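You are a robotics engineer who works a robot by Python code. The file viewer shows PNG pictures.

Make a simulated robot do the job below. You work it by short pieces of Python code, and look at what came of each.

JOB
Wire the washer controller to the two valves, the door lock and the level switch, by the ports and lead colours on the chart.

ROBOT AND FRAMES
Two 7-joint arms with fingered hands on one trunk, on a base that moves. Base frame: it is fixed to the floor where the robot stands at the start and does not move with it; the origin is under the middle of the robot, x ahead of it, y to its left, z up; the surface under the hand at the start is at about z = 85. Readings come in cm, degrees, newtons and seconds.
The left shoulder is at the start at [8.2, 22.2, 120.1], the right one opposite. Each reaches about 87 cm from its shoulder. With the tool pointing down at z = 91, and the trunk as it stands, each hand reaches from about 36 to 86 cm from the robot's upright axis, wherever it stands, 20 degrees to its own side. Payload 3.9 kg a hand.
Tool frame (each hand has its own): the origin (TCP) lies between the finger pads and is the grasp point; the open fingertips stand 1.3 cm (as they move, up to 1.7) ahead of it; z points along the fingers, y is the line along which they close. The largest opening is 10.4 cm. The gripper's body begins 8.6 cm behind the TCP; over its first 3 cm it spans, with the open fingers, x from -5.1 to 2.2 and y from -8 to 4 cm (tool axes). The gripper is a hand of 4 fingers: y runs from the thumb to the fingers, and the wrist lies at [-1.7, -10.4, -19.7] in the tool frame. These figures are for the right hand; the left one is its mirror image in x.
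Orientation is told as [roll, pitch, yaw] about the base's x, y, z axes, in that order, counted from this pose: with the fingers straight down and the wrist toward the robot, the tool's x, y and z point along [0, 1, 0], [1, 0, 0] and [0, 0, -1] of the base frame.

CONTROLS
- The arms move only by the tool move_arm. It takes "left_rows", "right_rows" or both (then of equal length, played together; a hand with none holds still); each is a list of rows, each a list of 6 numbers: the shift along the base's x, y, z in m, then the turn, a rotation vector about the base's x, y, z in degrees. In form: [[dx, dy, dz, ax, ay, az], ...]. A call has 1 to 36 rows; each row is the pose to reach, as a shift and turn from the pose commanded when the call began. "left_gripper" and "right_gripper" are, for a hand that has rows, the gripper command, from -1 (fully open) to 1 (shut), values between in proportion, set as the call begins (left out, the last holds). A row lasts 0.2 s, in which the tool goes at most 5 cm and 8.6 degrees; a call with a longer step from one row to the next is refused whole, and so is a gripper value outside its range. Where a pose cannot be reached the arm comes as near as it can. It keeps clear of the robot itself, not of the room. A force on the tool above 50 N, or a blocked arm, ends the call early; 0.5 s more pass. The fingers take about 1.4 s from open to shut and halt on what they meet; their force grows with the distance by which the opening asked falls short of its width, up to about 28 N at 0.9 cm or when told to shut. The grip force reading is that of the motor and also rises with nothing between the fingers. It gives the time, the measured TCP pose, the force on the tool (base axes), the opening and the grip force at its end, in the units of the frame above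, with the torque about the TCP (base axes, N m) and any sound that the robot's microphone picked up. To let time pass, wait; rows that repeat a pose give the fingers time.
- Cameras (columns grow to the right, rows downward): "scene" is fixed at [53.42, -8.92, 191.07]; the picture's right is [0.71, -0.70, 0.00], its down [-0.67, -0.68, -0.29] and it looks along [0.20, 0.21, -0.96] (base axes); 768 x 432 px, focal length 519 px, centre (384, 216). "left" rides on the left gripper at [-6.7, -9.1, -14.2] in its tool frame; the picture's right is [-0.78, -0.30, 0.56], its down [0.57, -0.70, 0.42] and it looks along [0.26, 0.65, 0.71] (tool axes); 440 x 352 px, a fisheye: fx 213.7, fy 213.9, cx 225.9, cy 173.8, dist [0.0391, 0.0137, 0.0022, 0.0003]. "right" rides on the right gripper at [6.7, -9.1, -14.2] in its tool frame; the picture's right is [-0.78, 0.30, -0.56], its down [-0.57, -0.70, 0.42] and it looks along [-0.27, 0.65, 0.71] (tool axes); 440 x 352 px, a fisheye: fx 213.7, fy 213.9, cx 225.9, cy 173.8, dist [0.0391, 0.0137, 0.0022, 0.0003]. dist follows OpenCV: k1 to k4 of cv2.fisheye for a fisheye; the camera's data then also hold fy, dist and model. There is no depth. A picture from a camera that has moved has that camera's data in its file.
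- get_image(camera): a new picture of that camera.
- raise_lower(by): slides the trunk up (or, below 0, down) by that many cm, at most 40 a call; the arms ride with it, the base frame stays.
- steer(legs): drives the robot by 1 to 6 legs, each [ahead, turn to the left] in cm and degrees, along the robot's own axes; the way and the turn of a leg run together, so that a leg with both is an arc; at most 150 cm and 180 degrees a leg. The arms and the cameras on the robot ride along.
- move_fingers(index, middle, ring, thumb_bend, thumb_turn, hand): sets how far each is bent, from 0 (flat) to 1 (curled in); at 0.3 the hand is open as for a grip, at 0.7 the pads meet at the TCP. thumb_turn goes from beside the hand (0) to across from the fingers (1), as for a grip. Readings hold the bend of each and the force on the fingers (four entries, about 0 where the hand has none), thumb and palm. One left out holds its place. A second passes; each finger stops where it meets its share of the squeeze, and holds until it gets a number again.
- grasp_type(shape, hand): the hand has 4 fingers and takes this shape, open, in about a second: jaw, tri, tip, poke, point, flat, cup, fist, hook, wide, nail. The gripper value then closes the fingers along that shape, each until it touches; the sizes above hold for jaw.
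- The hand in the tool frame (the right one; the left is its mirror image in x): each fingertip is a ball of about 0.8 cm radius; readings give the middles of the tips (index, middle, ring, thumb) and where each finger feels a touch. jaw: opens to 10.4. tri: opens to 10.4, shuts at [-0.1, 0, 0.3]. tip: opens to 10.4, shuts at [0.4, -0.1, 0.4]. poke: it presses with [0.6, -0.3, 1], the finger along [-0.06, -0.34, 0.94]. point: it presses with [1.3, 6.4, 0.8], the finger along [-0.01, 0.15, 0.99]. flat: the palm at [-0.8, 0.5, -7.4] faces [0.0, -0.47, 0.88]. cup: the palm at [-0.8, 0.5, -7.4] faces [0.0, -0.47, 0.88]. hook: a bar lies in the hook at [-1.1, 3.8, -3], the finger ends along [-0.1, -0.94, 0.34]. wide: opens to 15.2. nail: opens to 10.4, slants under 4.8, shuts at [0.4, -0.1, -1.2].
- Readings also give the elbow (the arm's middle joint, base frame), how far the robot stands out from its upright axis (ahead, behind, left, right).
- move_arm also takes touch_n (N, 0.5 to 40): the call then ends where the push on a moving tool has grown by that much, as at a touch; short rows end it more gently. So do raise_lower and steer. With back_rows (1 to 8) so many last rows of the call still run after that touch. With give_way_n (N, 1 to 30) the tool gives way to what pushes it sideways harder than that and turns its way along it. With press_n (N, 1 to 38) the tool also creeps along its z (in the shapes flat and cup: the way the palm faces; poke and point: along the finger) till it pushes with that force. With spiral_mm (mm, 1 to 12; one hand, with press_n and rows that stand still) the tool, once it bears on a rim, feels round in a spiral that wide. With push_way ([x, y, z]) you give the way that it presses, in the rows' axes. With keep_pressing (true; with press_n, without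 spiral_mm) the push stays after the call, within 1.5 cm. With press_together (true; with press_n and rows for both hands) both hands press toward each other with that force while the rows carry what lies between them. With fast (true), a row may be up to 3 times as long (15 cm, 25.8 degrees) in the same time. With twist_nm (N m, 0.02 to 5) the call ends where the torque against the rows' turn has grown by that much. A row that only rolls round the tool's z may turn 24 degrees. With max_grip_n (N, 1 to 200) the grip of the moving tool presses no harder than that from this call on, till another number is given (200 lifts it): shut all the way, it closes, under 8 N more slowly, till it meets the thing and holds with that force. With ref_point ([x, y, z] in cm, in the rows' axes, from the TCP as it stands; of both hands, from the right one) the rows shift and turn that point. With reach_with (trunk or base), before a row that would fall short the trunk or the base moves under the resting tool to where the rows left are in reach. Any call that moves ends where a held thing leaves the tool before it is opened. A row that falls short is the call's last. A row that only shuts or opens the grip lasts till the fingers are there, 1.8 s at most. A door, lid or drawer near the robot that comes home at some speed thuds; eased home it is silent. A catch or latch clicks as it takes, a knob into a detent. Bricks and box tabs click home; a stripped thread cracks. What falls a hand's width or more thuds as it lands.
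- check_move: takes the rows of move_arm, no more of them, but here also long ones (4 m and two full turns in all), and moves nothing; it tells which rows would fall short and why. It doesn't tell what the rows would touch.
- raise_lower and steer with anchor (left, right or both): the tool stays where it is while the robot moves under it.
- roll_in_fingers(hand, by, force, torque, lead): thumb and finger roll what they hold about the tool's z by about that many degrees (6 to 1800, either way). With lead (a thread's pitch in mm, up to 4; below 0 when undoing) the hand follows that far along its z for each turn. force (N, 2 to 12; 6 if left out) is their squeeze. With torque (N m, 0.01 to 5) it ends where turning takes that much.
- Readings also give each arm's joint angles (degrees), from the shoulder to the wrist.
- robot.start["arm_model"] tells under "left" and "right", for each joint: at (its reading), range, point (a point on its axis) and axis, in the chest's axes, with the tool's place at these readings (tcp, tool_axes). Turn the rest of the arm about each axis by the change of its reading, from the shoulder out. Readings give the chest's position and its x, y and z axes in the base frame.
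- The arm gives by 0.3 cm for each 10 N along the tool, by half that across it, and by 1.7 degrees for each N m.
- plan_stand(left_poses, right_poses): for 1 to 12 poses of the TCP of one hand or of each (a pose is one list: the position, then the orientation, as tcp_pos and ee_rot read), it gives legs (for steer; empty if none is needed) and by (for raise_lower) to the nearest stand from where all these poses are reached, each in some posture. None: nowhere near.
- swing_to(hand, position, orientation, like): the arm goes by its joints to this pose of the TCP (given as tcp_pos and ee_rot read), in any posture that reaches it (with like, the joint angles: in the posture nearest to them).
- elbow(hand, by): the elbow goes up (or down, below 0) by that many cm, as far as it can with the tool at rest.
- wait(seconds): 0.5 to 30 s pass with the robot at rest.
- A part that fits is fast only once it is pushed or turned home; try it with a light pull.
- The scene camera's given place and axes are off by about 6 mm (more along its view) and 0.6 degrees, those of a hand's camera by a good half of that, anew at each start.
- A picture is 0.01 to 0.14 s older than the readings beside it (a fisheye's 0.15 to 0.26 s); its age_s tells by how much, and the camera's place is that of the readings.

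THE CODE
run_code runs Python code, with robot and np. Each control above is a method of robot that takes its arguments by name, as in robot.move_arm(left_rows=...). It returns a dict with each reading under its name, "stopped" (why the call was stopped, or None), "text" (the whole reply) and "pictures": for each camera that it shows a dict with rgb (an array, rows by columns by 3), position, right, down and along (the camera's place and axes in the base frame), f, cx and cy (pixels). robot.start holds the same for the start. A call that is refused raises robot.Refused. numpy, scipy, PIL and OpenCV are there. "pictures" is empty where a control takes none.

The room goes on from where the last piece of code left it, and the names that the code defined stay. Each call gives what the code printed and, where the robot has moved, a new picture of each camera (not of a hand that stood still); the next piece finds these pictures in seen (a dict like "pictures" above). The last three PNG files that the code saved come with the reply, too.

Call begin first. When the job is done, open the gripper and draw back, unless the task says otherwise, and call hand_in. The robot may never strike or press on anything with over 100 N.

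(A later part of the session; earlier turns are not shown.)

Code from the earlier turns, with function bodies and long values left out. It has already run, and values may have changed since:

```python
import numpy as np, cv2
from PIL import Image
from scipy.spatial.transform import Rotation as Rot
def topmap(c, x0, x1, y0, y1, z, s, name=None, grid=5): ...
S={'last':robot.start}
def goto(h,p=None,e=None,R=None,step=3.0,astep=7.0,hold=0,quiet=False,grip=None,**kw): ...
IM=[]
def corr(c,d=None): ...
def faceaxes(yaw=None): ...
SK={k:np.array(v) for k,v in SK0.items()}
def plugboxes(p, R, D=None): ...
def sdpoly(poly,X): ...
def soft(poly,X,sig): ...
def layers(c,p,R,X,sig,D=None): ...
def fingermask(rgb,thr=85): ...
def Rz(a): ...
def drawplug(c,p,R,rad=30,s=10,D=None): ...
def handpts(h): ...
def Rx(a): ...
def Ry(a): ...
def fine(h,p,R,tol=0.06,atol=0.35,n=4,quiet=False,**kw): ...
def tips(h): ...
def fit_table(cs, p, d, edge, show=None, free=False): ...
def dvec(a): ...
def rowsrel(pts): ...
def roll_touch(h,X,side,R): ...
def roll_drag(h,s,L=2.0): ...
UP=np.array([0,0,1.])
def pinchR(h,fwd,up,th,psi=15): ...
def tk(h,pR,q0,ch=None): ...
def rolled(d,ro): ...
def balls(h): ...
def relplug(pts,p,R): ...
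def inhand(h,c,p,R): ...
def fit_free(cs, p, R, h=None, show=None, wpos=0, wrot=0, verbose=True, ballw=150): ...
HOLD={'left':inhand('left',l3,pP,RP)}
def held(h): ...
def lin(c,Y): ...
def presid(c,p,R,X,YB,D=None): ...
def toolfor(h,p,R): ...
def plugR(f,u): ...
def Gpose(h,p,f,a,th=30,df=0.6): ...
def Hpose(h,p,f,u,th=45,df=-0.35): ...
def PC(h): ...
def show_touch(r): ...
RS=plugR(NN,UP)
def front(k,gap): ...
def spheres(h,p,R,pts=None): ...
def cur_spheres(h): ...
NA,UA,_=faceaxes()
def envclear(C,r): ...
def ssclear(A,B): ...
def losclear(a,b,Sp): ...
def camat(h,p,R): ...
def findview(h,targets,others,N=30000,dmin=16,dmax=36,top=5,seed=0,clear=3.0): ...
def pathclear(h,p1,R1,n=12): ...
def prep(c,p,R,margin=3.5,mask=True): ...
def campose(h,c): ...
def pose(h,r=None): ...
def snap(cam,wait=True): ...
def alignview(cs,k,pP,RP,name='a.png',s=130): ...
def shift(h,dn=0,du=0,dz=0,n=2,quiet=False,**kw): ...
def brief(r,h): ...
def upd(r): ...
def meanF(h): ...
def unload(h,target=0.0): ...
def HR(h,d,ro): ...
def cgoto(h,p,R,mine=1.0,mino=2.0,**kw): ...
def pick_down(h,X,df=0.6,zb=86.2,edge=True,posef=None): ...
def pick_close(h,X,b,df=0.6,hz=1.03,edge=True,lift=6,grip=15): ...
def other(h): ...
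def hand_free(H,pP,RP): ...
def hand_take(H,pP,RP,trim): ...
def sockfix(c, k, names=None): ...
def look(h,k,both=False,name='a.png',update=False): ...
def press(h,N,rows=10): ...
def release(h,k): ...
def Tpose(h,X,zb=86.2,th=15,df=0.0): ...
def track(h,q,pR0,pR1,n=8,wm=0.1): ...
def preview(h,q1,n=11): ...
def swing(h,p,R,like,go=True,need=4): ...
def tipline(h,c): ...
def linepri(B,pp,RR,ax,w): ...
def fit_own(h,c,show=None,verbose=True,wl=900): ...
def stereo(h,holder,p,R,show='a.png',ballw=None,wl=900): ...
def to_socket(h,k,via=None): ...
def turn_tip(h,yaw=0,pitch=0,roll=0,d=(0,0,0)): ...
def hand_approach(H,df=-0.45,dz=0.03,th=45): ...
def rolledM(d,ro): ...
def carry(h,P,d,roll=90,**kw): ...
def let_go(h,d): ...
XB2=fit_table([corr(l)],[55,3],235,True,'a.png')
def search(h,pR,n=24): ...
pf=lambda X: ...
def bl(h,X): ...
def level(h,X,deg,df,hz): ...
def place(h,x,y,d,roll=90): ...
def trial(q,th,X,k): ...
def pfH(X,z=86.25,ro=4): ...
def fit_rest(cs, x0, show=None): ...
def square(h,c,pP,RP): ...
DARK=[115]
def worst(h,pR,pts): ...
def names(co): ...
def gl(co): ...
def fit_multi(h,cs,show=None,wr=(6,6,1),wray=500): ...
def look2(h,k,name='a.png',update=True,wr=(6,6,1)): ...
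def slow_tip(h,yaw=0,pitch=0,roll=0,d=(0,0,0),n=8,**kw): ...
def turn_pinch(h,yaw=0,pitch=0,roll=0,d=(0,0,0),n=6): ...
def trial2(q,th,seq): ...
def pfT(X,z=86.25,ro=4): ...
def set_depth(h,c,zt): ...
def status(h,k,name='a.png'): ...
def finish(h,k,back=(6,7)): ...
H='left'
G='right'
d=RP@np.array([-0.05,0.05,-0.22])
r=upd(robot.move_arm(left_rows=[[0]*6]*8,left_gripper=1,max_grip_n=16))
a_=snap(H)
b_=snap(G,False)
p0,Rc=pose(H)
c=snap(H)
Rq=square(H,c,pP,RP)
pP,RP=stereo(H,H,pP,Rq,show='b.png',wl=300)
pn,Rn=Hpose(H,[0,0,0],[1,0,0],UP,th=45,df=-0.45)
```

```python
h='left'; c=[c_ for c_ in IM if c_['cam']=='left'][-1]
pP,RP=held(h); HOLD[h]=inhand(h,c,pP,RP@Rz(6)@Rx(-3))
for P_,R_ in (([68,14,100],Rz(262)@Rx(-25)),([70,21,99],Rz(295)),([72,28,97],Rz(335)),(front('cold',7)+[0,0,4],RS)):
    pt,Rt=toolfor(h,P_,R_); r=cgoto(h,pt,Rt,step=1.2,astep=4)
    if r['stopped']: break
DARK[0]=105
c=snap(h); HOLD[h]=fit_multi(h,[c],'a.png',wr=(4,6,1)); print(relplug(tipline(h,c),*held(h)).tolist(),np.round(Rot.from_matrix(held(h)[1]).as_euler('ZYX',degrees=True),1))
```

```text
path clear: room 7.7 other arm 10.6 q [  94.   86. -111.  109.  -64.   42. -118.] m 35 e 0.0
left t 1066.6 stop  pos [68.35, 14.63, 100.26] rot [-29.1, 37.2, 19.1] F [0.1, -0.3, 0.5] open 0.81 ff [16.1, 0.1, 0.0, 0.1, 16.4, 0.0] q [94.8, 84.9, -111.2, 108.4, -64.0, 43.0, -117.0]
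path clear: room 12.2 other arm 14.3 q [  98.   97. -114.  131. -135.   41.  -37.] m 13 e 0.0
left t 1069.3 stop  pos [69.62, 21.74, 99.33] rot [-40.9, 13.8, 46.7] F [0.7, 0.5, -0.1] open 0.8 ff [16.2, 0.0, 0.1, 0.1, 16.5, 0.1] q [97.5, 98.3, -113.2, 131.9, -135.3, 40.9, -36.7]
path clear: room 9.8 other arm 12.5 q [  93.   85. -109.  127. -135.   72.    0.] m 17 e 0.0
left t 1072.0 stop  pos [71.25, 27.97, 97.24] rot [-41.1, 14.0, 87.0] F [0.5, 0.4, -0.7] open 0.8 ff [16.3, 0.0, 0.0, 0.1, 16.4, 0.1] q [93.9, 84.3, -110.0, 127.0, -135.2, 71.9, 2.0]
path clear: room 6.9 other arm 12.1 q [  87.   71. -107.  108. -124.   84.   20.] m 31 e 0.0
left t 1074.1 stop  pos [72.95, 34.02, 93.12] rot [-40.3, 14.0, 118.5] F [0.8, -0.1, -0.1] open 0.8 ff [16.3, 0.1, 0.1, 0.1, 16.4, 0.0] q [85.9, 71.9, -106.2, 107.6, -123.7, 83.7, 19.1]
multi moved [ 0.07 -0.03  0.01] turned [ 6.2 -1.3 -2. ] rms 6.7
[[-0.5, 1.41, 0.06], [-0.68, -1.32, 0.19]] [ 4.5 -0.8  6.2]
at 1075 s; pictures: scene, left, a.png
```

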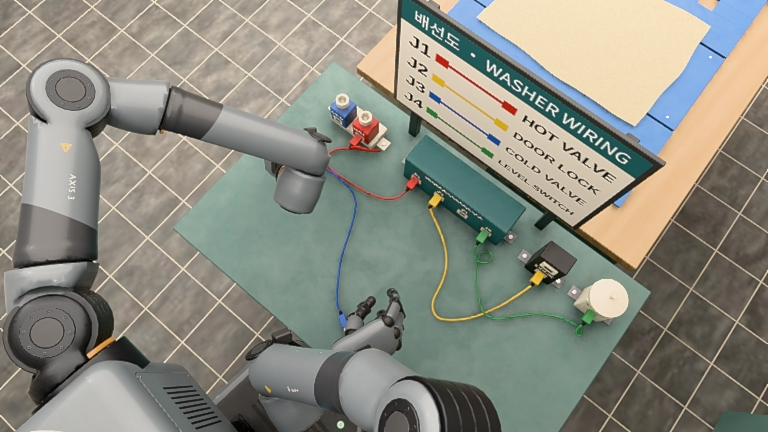

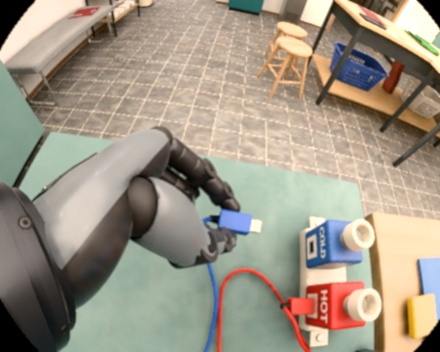

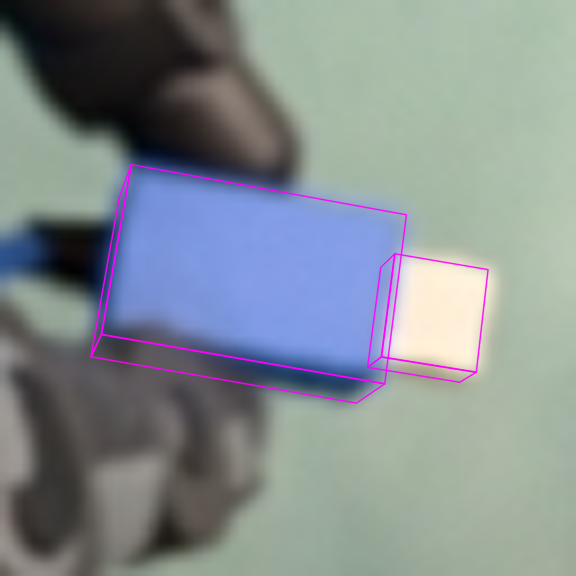

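```python
set_depth(h,c,0.03)
pt,Rt=toolfor(h,front('cold',4),RS@Rx(2)); cgoto(h,pt,Rt,step=1,astep=3)
rel,ypr,_=look2(h,'cold','b.png')
slow_tip(h,yaw=-ypr[0],pitch=-ypr[1]*0.7,roll=-ypr[2]*0.6,d=(-1.4-rel[0],-rel[1],0.03-rel[2]),n=12)
rel,ypr,_=look2(h,'cold')
```

```text
tips [[-0.4, 1.4, -0.03], [-0.59, -1.33, 0.09]]
path clear: room 2.8 other arm 16.1 q [  81.   67. -105.   97. -121.   77.   18.] m 38 e 0.0
left t 1076.5 stop  pos [76.3, 33.95, 89.36] rot [-38.0, 17.6, 121.2] F [0.8, 0.5, -0.1] open 0.8 ff [16.2, 0.0, 0.1, 0.0, 16.4, 0.0] q [82.7, 66.6, -106.2, 96.9, -120.8, 76.5, 18.0]
multi moved [-0.    0.02 -0.  ] turned [ 0.8 -0.4  1. ] rms 8.1
tip n,u,z: by pose [-3.94 -0.03  0.08] by picture [-4.1  -0.04  0.05] ['cold'] ypr [ 0.9 -0.8  2.6] tips [[-0.38, 1.39, -0.05], [-0.6, -1.27, 0.07]] [16.3, 0.0, 0.1, 0.1, 16.4, 0.0]
left t 1083.2 stop  pos [78.92, 34.26, 89.2] rot [-36.5, 19.1, 121.2] F [0.9, -0.2, 0.8] open 0.8 ff [16.1, 0.0, 0.1, 0.0, 16.5, 0.0] q [82.1, 65.2, -104.6, 90.7, -118.2, 73.8, 12.6]
   thumb [0.59, -1.16, 0.21]
multi moved [ 0.01 -0.02 -0.  ] turned [-0.6 -0.8 -0.8] rms 6.8
tip n,u,z: by pose [-1.19  0.03  0.07] by picture [-1.29  0.02  0.05] ['cold'] ypr [-0.4 -0.8  0.3] tips [[-0.41, 1.4, -0.02], [-0.6, -1.27, 0.07]] [16.2, 0.1, 0.1, 0.1, 16.4, 0.1]
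at 1085 s; pictures: scene, left, b.png, a.png
```

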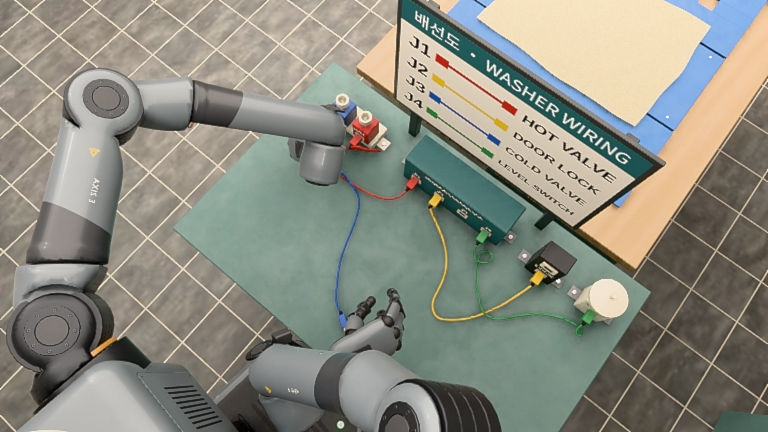

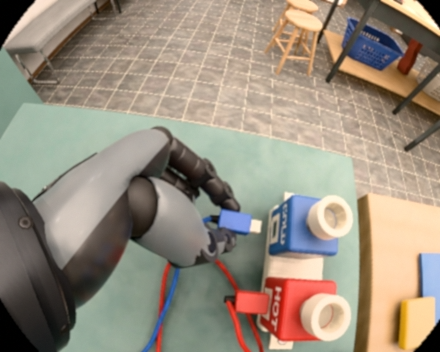

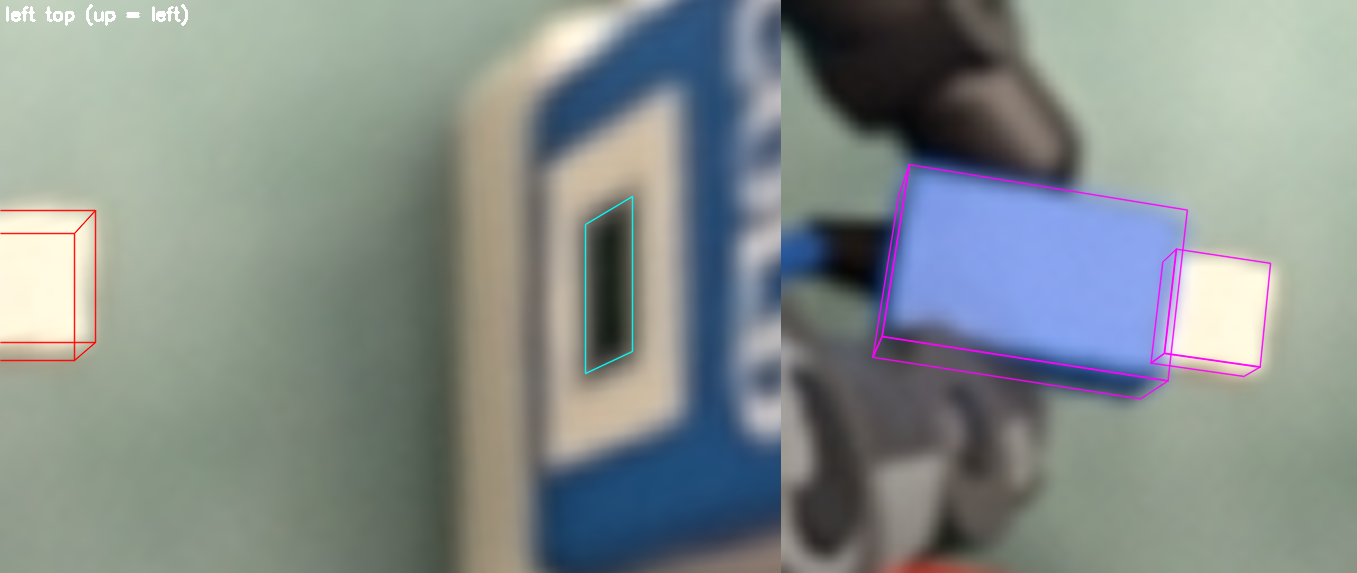

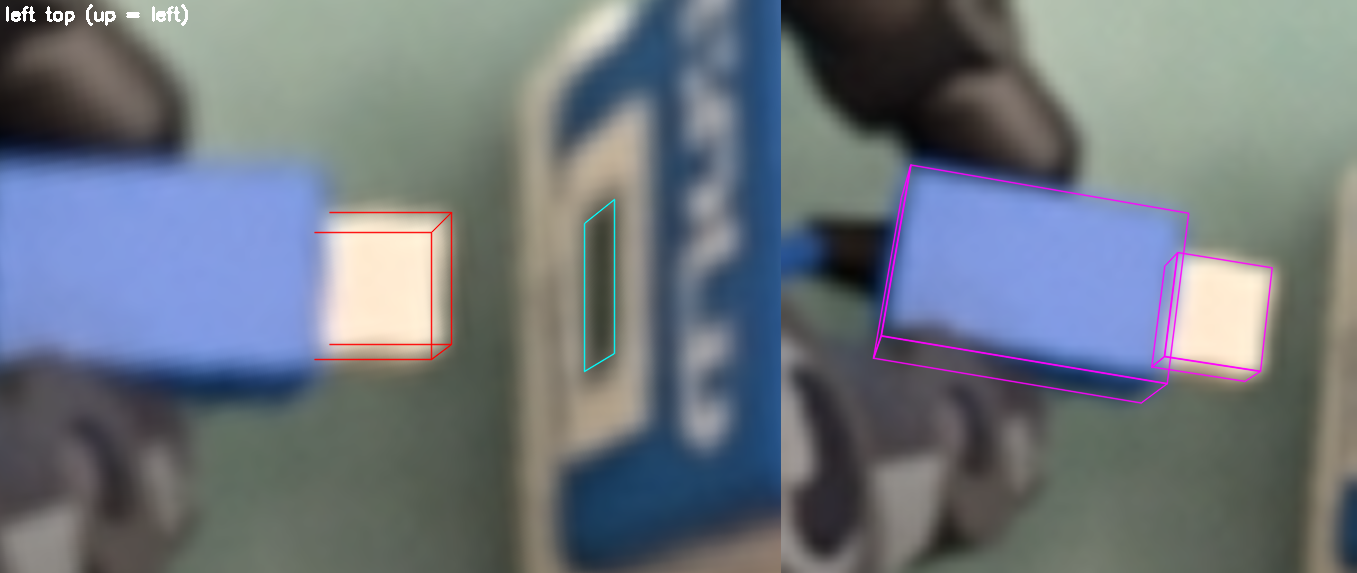

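```python
slow_tip(h,d=(0.8,0,0),n=7)
c=snap(h); pP,RP=held(h); alignview([c],'cold',pP,RP,'b.png'); print([round((pP+RP[:,0]*2.18-SK['cold'])@v,2) for v in (NA,UA,UP)])
r=shift(h,1.2,n=20,touch_n=3); print(r['left_fingertips'][3])
c=snap(h); pP,RP=held(h); alignview([c],'cold',pP,RP,'a.png'); print([round((pP+RP[:,0]*2.18-SK['cold'])@v,2) for v in (NA,UA,UP)])
```

```text
left t 1089.6 stop  pos [79.69, 34.37, 89.19] rot [-36.5, 19.1, 121.2] F [0.1, 0.6, 0.2] open 0.8 ff [16.3, 0.0, 0.0, 0.1, 16.4, 0.1] q [81.8, 64.3, -104.2, 88.6, -117.8, 73.4, 11.5]
   thumb [0.59, -1.16, 0.21]
[np.float64(-0.35), np.float64(0.02), np.float64(0.07)]
left t 1095.4 stop stopped in row 14 (left hand): the force on the tool changed by as much as was asked; the  pos [80.32, 34.41, 89.22] rot [-36.5, 19.1, 121.2] F [0.2, 0.3, 0.4] open 0.8 ff [16.4, 0.0, 0.0, 0.0, 16.1, 0.1] q [81.7, 63.6, -103.9, 87.0, -117.5, 73.2, 10.6]
[0.59, -1.16, 0.21]
[np.float64(0.3), np.float64(0.07), np.float64(0.1)]
at 1096 s; pictures: scene, left, b.png, a.png
```

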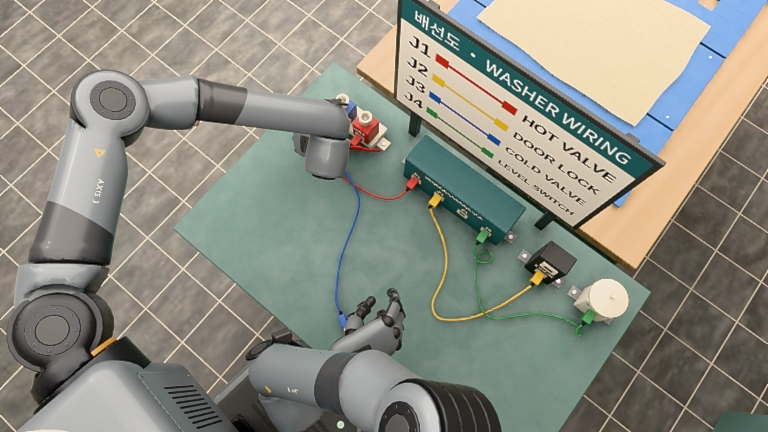

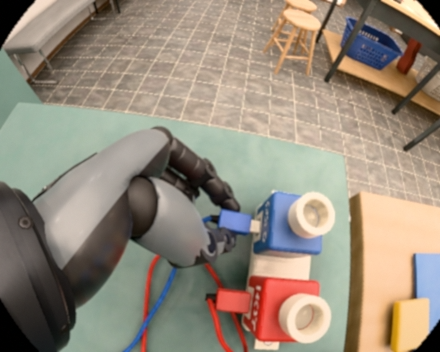

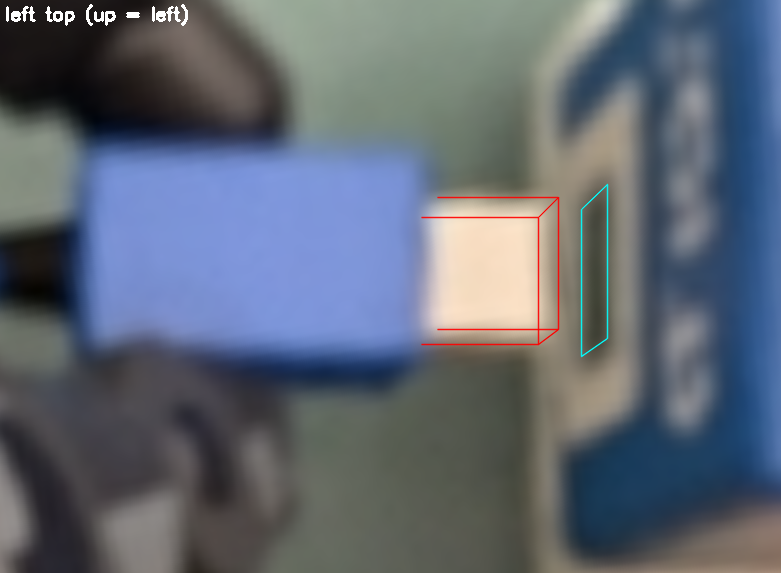

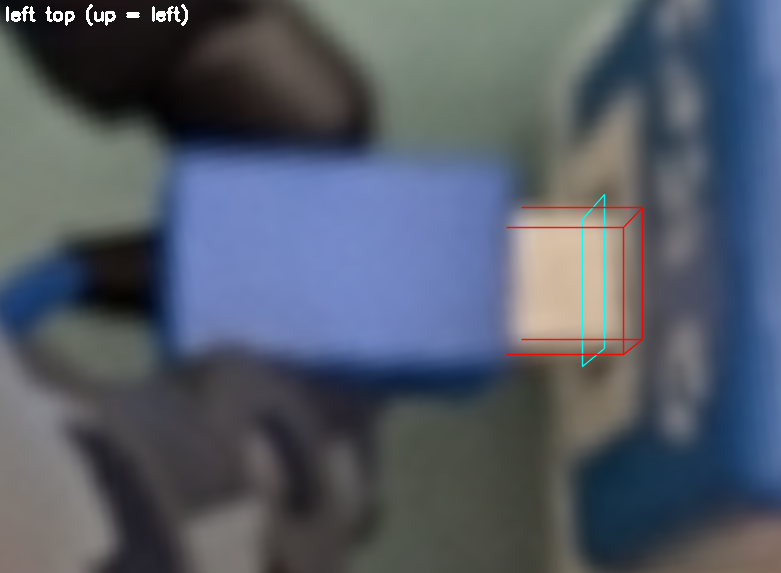

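```python
press(h,5,rows=6)
r=upd(robot.move_arm(left_rows=[[0]*6]*6,left_gripper=1,max_grip_n=21)); brief(r,h); print(r['left_fingertips'])
turn_pinch(h,yaw=3,n=4)
sn=press(h,12,rows=12); print(sn,S['last']['left_fingertips'])
status(h,'cold')
```

```text
left t 1097.2 stop  pos [80.47, 34.53, 89.26] rot [-36.5, 18.9, 120.9] F [-4.1, 1.4, -0.3] open 0.81 ff [17.1, 0.0, 0.0, 0.1, 16.3, 0.1] q [81.6, 63.4, -103.9, 86.5, -117.4, 72.9, 9.8]
left t 1098.5 stop  pos [80.5, 34.58, 89.26] rot [-36.5, 18.9, 121.0] F [-4.3, 1.5, -0.8] open 0.66 ff [20.9, 0.0, 0.1, 0.0, 19.0, 0.0] q [81.6, 63.4, -103.9, 86.4, -117.4, 72.9, 9.8]
[[-0.86, 1.08, 0.42], [1.14, -0.21, -5.6], [2.98, -0.31, -6.49], [0.7, -1.09, 0.2]]
left t 1099.8 stop  pos [80.42, 34.46, 89.36] rot [-36.6, 18.8, 124.1] F [-3.9, 1.4, -1.1] open 0.64 ff [20.8, 0.0, 0.1, 0.1, 19.1, 0.0] q [81.5, 62.1, -103.4, 85.0, -116.3, 75.0, 11.8]
  F n,u,z [-3.2 -2.2 -1. ] [-0.86, 1.08, 0.42] [0.66, -0.96, 0.15]
left t 1103.2 stop  pos [80.98, 34.71, 89.34] rot [-36.5, 18.8, 124.3] F [-11.3, 1.8, 0.8] open 0.63 ff [22.0, 0.1, 0.1, 0.0, 20.5, 0.0] q [81.2, 61.3, -103.1, 82.9, -115.8, 74.7, 10.5]
False [[-0.86, 1.08, 0.42], [1.14, -0.21, -5.6], [2.98, -0.31, -6.49], [0.75, -0.76, 0.1]]
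balls n,u,z [[-1.66, -1.62, 0.05], [-2.07, 0.81, -0.03]] F [-11.1  -2.6   0.1] [22.1, 0.0, 0.0, 0.1, 20.4, 0.0]
at 1105 s; pictures: scene, left, a.png
```

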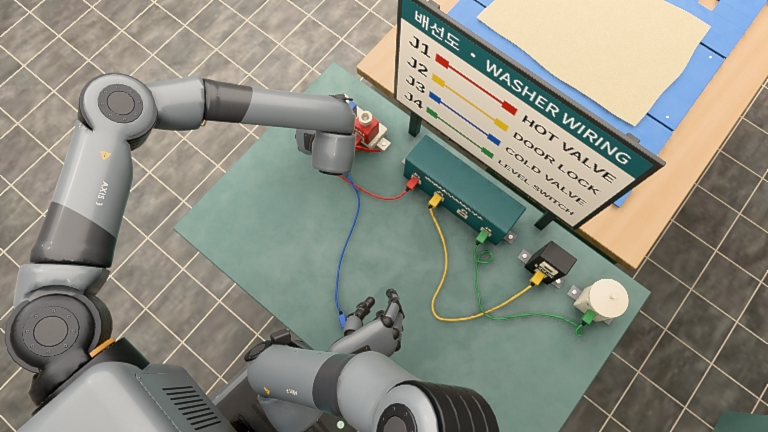

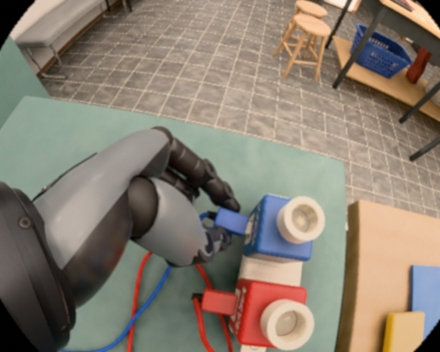

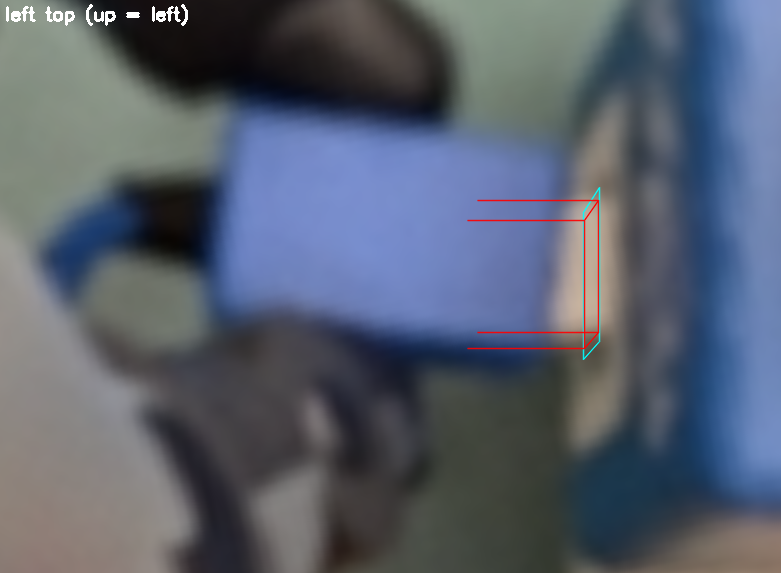

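```python
turn_pinch(h,yaw=5,d=(0,0.25,0),n=5)
sn=press(h,16,rows=12)
status(h,'cold')
```

```text
left t 1105.8 stop  pos [81.08, 34.47, 89.37] rot [-36.5, 18.9, 129.3] F [-10.4, 2.1, 0.3] open 0.61 ff [23.0, 0.0, 0.0, 0.0, 19.5, 0.0] q [80.8, 59.2, -102.1, 80.1, -113.7, 77.4, 13.2]
  F n,u,z [-10.5  -3.9  -0. ] [-0.77, 1.24, 0.48] [0.75, -0.76, 0.1]
   !! 1109.1 heard: snap
left t 1109.1 stop  pos [81.45, 34.4, 89.28] rot [-36.3, 18.8, 129.4] F [-15.9, 1.6, -1.7] open 0.6 ff [22.5, 0.0, 0.1, 0.0, 20.1, 0.0] q [80.6, 58.3, -101.9, 78.4, -113.3, 77.4, 12.2]
   >> heard: snap
balls n,u,z [[-1.37, -1.3, 0.01], [-1.47, 1.24, 0.09]] F [-15.6  -3.2  -0.9] [22.7, 0.1, 0.0, 0.0, 20.0, 0.0]
at 1110 s; pictures: scene, left, a.png
```

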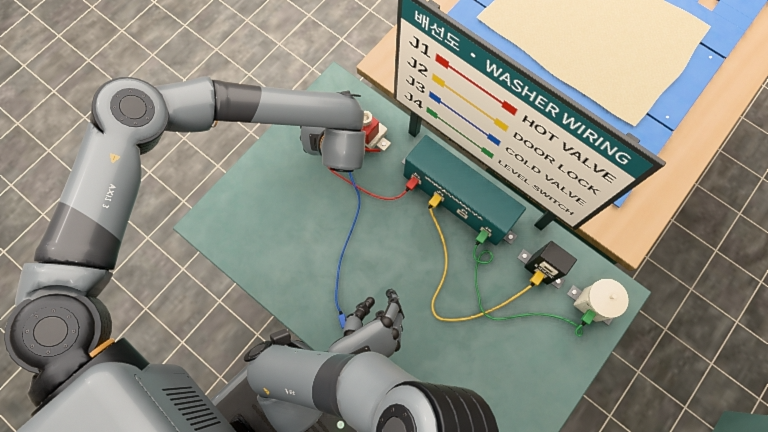

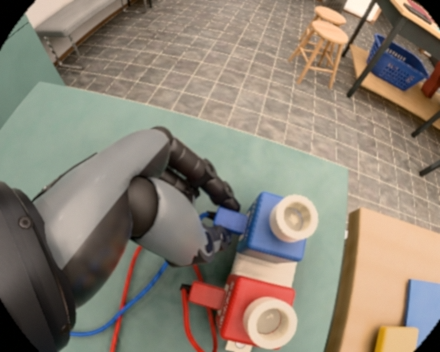

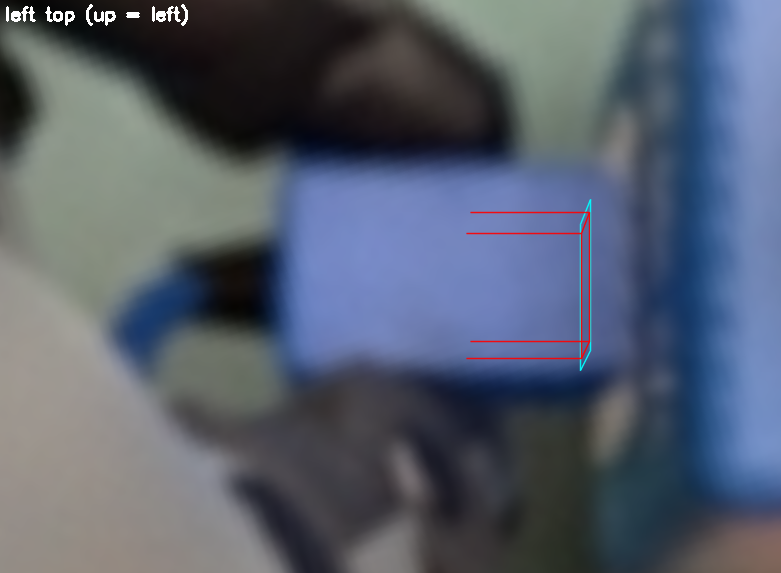

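```python
c=finish(h,'cold')
if c is not None:
    pH,RH=Hpose(h,[69,30,102],dvec(305),UP,th=40,df=-0.45); cgoto(h,pH,RH,step=1.5,astep=5)
    sc=snap('scene'); topmap(sc,42,92,-15,48,85.6,15,'b.png')
```

```text
F n,u,z [-15.3  -2.9  -1.2] n 84.95
  F n,u,z [-11.6  -3.5   0.9] n 84.93
  F n,u,z [-6.3 -2.8 -0.4] n 84.81
  F n,u,z [-3.6 -2.7 -0.8] n 84.78
  F n,u,z [ 0.9 -3.7 -1. ] n 84.82
  F n,u,z [ 1.  -3.4 -0.8] n 84.81
  F n,u,z [ 1.  -3.2 -1.1] n 84.8
  F n,u,z [ 2.2 -4.5 -0.8] n 84.78
left t 1124.7 stop  pos [80.69, 34.3, 89.44] rot [-36.6, 19.0, 129.0] F [-2.5, 1.0, 1.0] open 2.36 ff [0.0, 0.1, 0.0, 0.0, 3.0, 0.0] q [80.8, 59.9, -102.1, 81.8, -114.3, 77.6, 14.2]
left t 1126.2 stop  pos [79.72, 34.14, 91.92] rot [-36.8, 19.2, 129.0] F [0.2, 0.0, -0.2] open 2.39 ff [0.1, 0.1, 0.0, 0.0, 0.1, 0.0] q [83.1, 63.3, -101.6, 86.7, -113.7, 80.0, 14.5]
left t 1127.6 stop  pos [75.82, 33.66, 94.67] rot [-36.8, 19.2, 129.0] F [-1.1, -1.0, 0.1] open 2.39 ff [0.0, 0.0, 0.1, 0.0, 0.0, 0.0] q [86.0, 70.3, -101.5, 98.7, -113.7, 83.9, 18.0]
path clear: room 5.7 other arm 16.2 q [  93.  117. -109.  130. -120.   34.  -66.] m 14 e 0.0
left t 1132.0 stop  pos [68.57, 30.68, 102.28] rot [-39.0, 10.6, 48.3] F [-0.2, 0.6, -0.1] open 2.39 ff [0.1, 0.0, 0.1, 0.0, 0.1, 0.1] q [88.7, 117.5, -104.4, 130.1, -119.7, 34.6, -65.5]
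at 1132 s; pictures: scene, left, a.png, b.png
```

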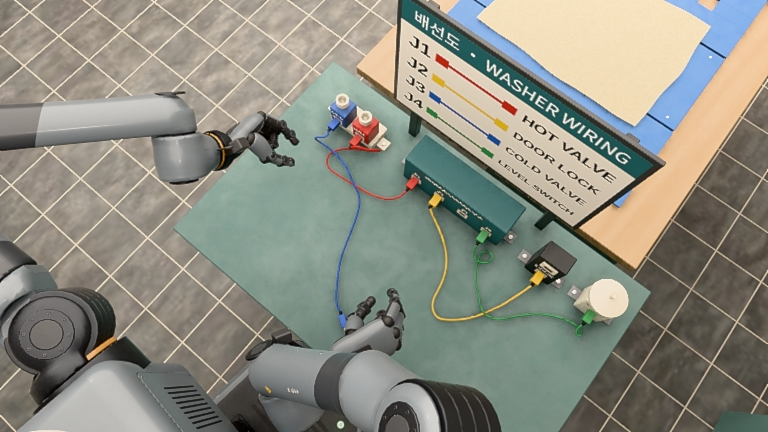

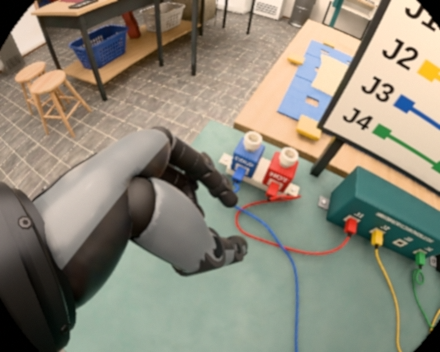

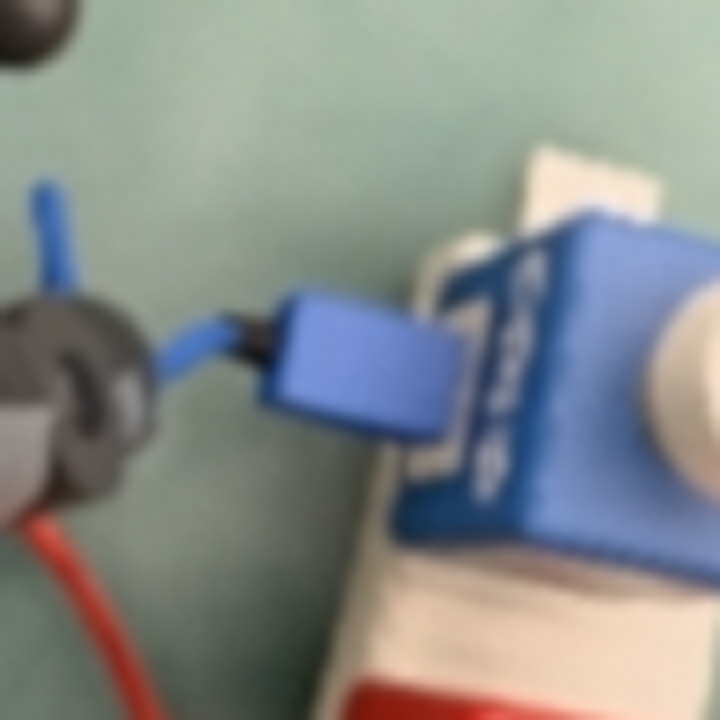

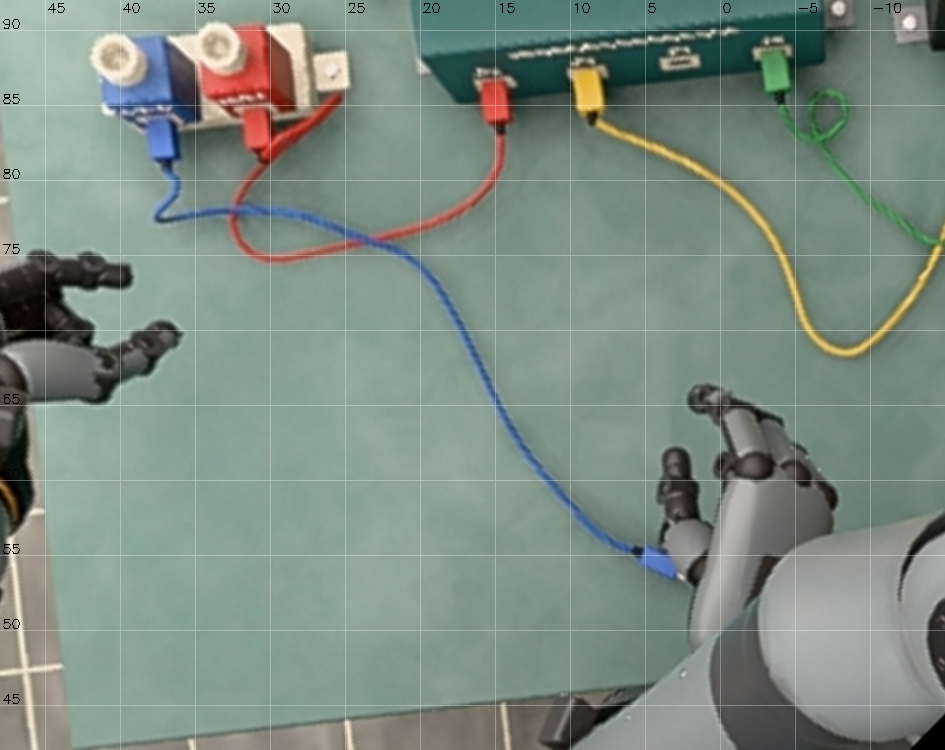

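```python
h='right'; X=np.array(XB2[:3]); DARK[0]=70
pG,RG=Gpose(h,np.r_[X[:2],86.2],dvec(X[2]),UP)
r=cgoto(h,pG+[0,0,6]+dvec(X[2])*2.5,RG,grip=0.53,step=1.5,astep=4)
c=snap(h); X=fit_table([corr(c)],X,X[2],True,'b.png'); x5,pP,RP=fit_rest([corr(c)],[X[0],X[1],X[2],0,88],'a.png')
```

```text
path clear: room 6.0 other arm 22.9 q [ 109.   27. -111.  134. -127.   78.   14.] m 10 e 0.0
right t 1134.6 stop  pos [53.27, -0.32, 92.27] rot [28.6, 9.7, -43.1] F [1.1, -0.2, -0.7] open 2.33 ff [0.1, 0.0, 0.0, 0.0, 0.0, 0.1] q [108.9, 26.7, -110.9, 133.7, -127.4, 78.3, 14.3]
plug [ 54.96   3.03 244.62  85.94   0.11  82.8 ] rms 43.9
rest fit [ 54.91   3.08 244.72   9.02  75.05] z 86.26 rms 21.2
at 1135 s; pictures: scene, right, b.png, a.png
```

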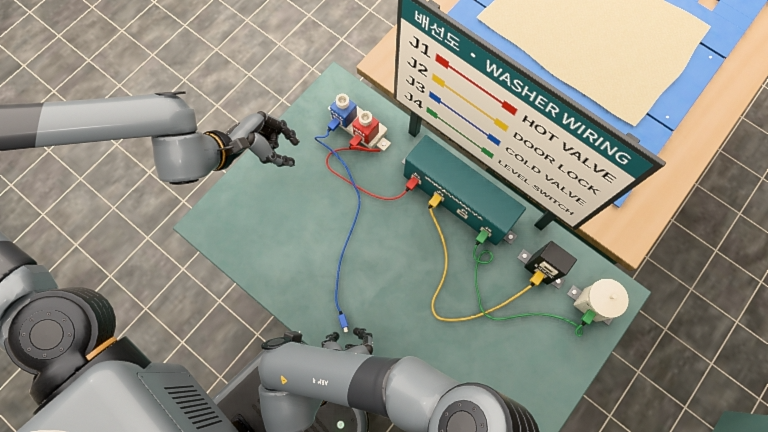

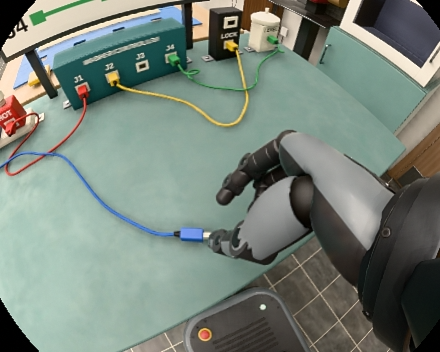

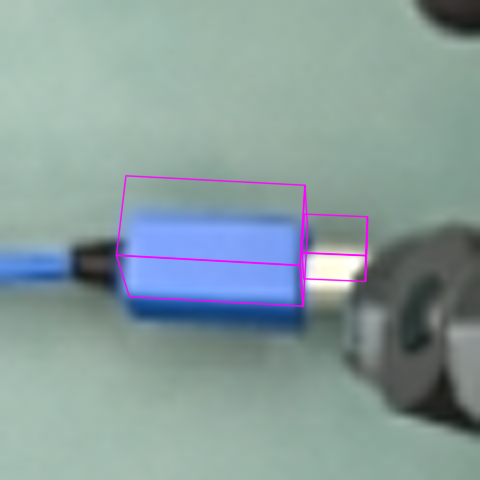

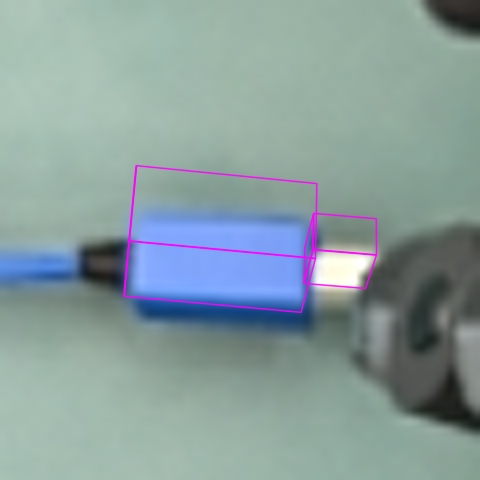

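```python
X=fit_table([corr(c)],np.array([54.96,3.03])+0.45*dvec(154)[:2],246,True,'b.png')
assert abs(X[5]-90)<2
X,b=pick_down(h,X)
```

```text
plug [ 54.57   3.2  244.32  85.86   0.04  90.01] rms 14.6
plug [ 54.62   3.04 243.86  85.92   0.04  89.98] rms 14.3
right t 1139.4 stop  pos [53.76, 2.15, 86.38] rot [28.3, 10.0, -44.0] F [-0.1, 0.6, -0.8] open 2.33 ff [0.0, 0.0, 0.1, 0.0, 0.0, 0.0] q [101.2, 17.5, -114.0, 122.8, -132.0, 78.0, 15.6]
plug [ 54.62   3.09 244.48  85.94  -0.01  90.01] rms 8.9
balls (f,l,height) [[0.98, 1.68, 0.97], [0.54, -2.33, 1.31]] [0.0, 0.1, 0.1, 0.0, 0.1, 0.0]
at 1140 s; pictures: scene, right, b.png, a.png
```

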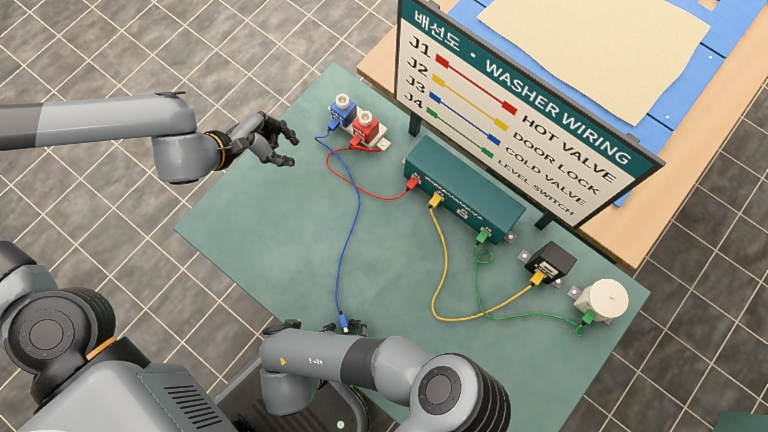

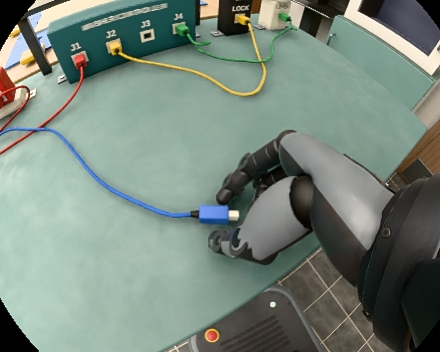

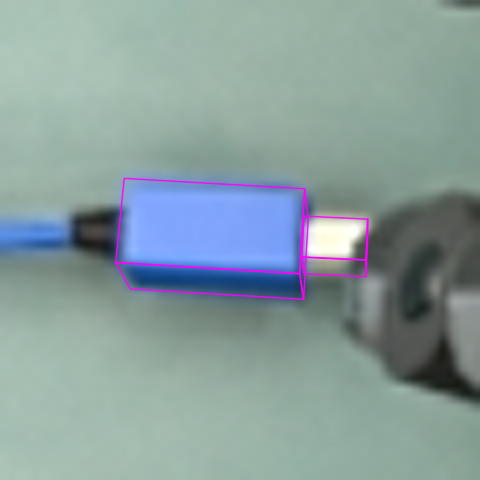

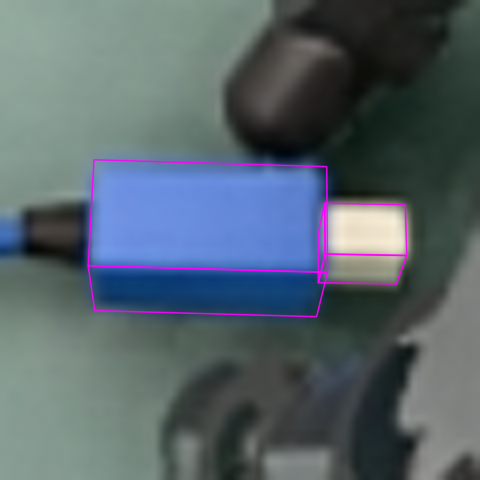

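```python
pick_close(h,X,b,df=0.6,hz=1.03,lift=6)
P=np.array([65.5,4,99.]); f,a,u=rolledM(250,-35)
assert S['last']['right_finger forces'][0]>4
pt,Rt=toolfor(h,P,plugR(f,u)); cgoto(h,pt,Rt,step=1.5,astep=4)
c=snap(h); pP,RP=fit_own(h,c,'b.png'); HOLD[h]=inhand(h,c,pP,RP)
upd(robot.move_arm(left_rows=[[0]*6]*2,left_gripper=0.48))
pP,RP=held(G); pH,RH=Hpose(H,pP,RP[:,0],RP[:,2],th=45,df=-0.45); ad=-0.35*RP[:,0]+0.937*RP[:,2]
cgoto(H,pH+[-1,12,7],RH,mino=0.5,step=2,astep=4,quiet=True)
cgoto(H,pH+[3,5,7],RH,mino=0.5,step=1.5,quiet=True)
cgoto(H,pH+ad*6,RH,mino=0.5,step=1.2)
```

```text
closed 0.86 [6.1, 0.0, 0.0, 0.1, 6.3, 0.0] None
own fit: moved [ 0.01  0.06 -0.16] turned [-0.6 -3.9  1.7] tip moved [ 0.01  0.13 -0.01] tips [[0.68, -0.09, 1.42], [0.47, -0.26, -1.18]]
None [6.1, 0.1, 0.0, 0.1, 6.1, 0.0]
own fit: moved [0.   0.01 0.01] turned [ 0.3  1.5 -0. ] tip moved [ 0.    0.01 -0.05] tips [[0.64, -0.09, 1.42], [0.49, -0.27, -1.17]]
balls in plug [[0.64, -0.09, 1.42], [0.49, -0.27, -1.17]]
path clear: room 6.7 other arm 17.6 q [ 119.   12. -114.  118. -131.   97.    8.] m 18 e 0.0
right t 1149.0 stop  pos [65.11, 3.03, 99.12] rot [39.8, -24.0, -42.6] F [-1.1, 0.6, -0.4] open 0.72 ff [6.4, 0.0, 0.1, 0.1, 6.5, 0.0] q [118.6, 11.8, -113.9, 117.8, -131.7, 97.5, 8.0]
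own fit: moved [-0.03  0.01  0.04] turned [-1.6  0.8  1. ] tip moved [-0.03  0.04  0.01] tips [[0.66, -0.15, 1.39], [0.54, -0.26, -1.21]]
path clear: room 10.9 other arm 10.8 q [  90.   75. -102.   88.  -47.   84. -135.] m 31 e 0.0
path clear: room 7.8 other arm 6.5 q [  94.   60. -105.   78.  -42.   82. -132.] m 33 e 0.0
path clear: room 6.3 other arm 3.5 q [  91.   50. -105.   70.  -41.   79. -132.] m 36 e 0.0
left t 1157.7 stop  pos [71.05, 5.22, 101.91] rot [-16.0, 64.8, 11.8] F [-0.3, -0.7, 0.0] open 2.43 ff [0.1, 0.0, 0.0, 0.0, 0.1, 0.0] q [90.8, 49.6, -104.3, 69.5, -41.6, 79.6, -131.7]
at 1158 s; pictures: scene, right, left, a.png, b.png
```

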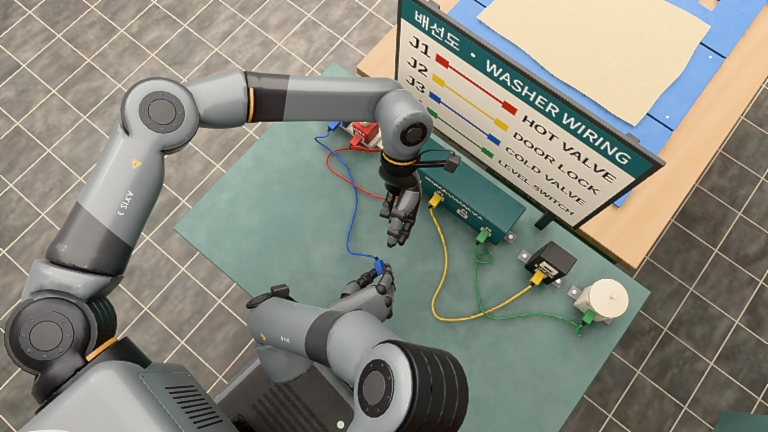

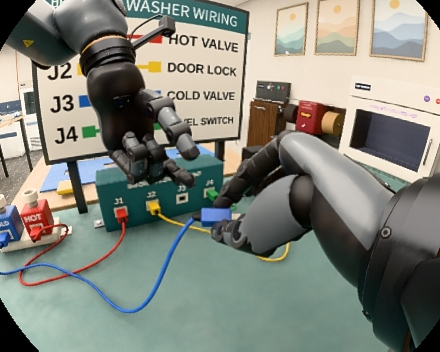

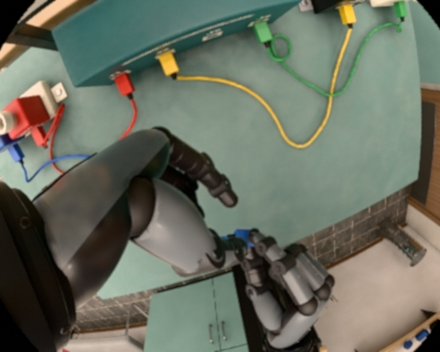

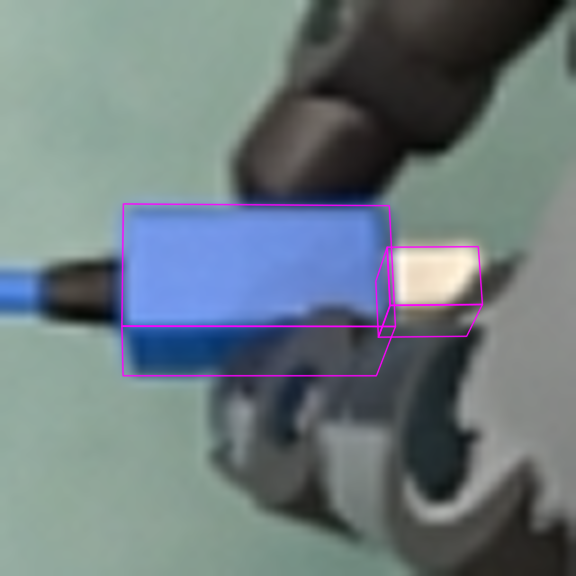

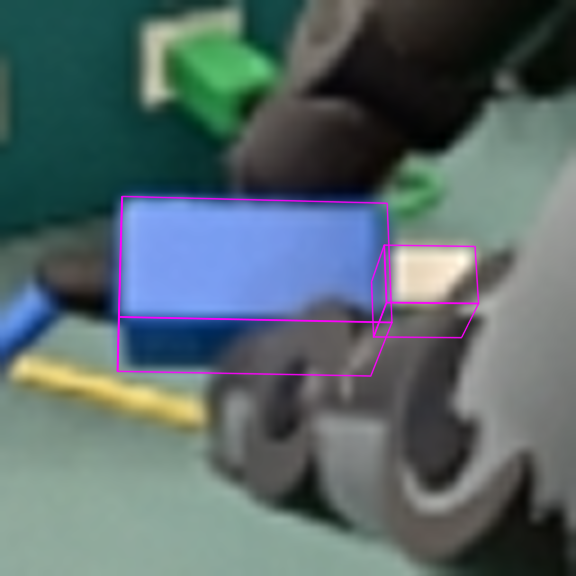

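```python
r=goto(H,pH-2.2*RP[:,0]+3.0*RP[:,2],R=RH,step=0.6,touch_n=3,quiet=True)
a_=snap(H); b_=snap(G,False)
pP,RP=fit_own(G,b_); HOLD[G]=inhand(G,b_,pP,RP)
Image.fromarray(np.hstack([drawplug(corr(c_),pP,RP,45,7) for c_ in (a_,b_)])).save('b.png')
pH,RH=Hpose(H,pP,RP[:,0],RP[:,2],th=45,df=-0.45)
r=goto(H,pH-0.8*RP[:,0]+1.3*RP[:,2],R=RH,step=0.4,touch_n=3); snap(H)
if not r['stopped']: r=goto(H,pH,R=RH,step=0.2,touch_n=3)
a_=snap(H); b_=snap(G,False)
print('forces',S['last']['left_finger forces'],S['last']['right_finger forces'])
bb=relplug(balls(H),pP,RP); print('receiver balls in plug',bb.tolist(),'mean',np.round(bb.mean(0),2))
Image.fromarray(np.hstack([drawplug(corr(c_),pP,RP,36,9) for c_ in (a_,b_)])).save('a.png')
```

```text
own fit: moved [ 0.  0. -0.] turned [-0.  0.  0.] tip moved [ 0.  0. -0.] tips [[0.66, -0.15, 1.39], [0.54, -0.26, -1.21]]
left t 1161.2 stop  pos [67.26, 5.46, 99.8] rot [-16.1, 64.7, 12.3] F [0.5, 0.1, -0.3] open 2.43 ff [0.0, 0.0, 0.0, 0.0, 0.1, 0.0] q [90.0, 54.4, -105.9, 80.4, -43.4, 73.0, -128.6]
left t 1163.6 stop  pos [65.9, 4.87, 98.8] rot [-15.8, 64.6, 11.8] F [-0.8, 0.3, -1.3] open 2.43 ff [0.0, 0.0, 0.0, 0.0, 0.1, 0.0] q [89.3, 54.5, -105.8, 82.6, -44.3, 71.3, -127.7]
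forces [0.0, 0.0, 0.0, 0.0, 0.1, 0.0] [6.3, 0.0, 0.1, 0.1, 6.4, 0.0]
receiver balls in plug [[-0.35, 2.24, -0.35], [-0.28, -2.25, 0.11]] mean [-0.32 -0.   -0.12]
at 1164 s; pictures: scene, left, b.png, a.png
```

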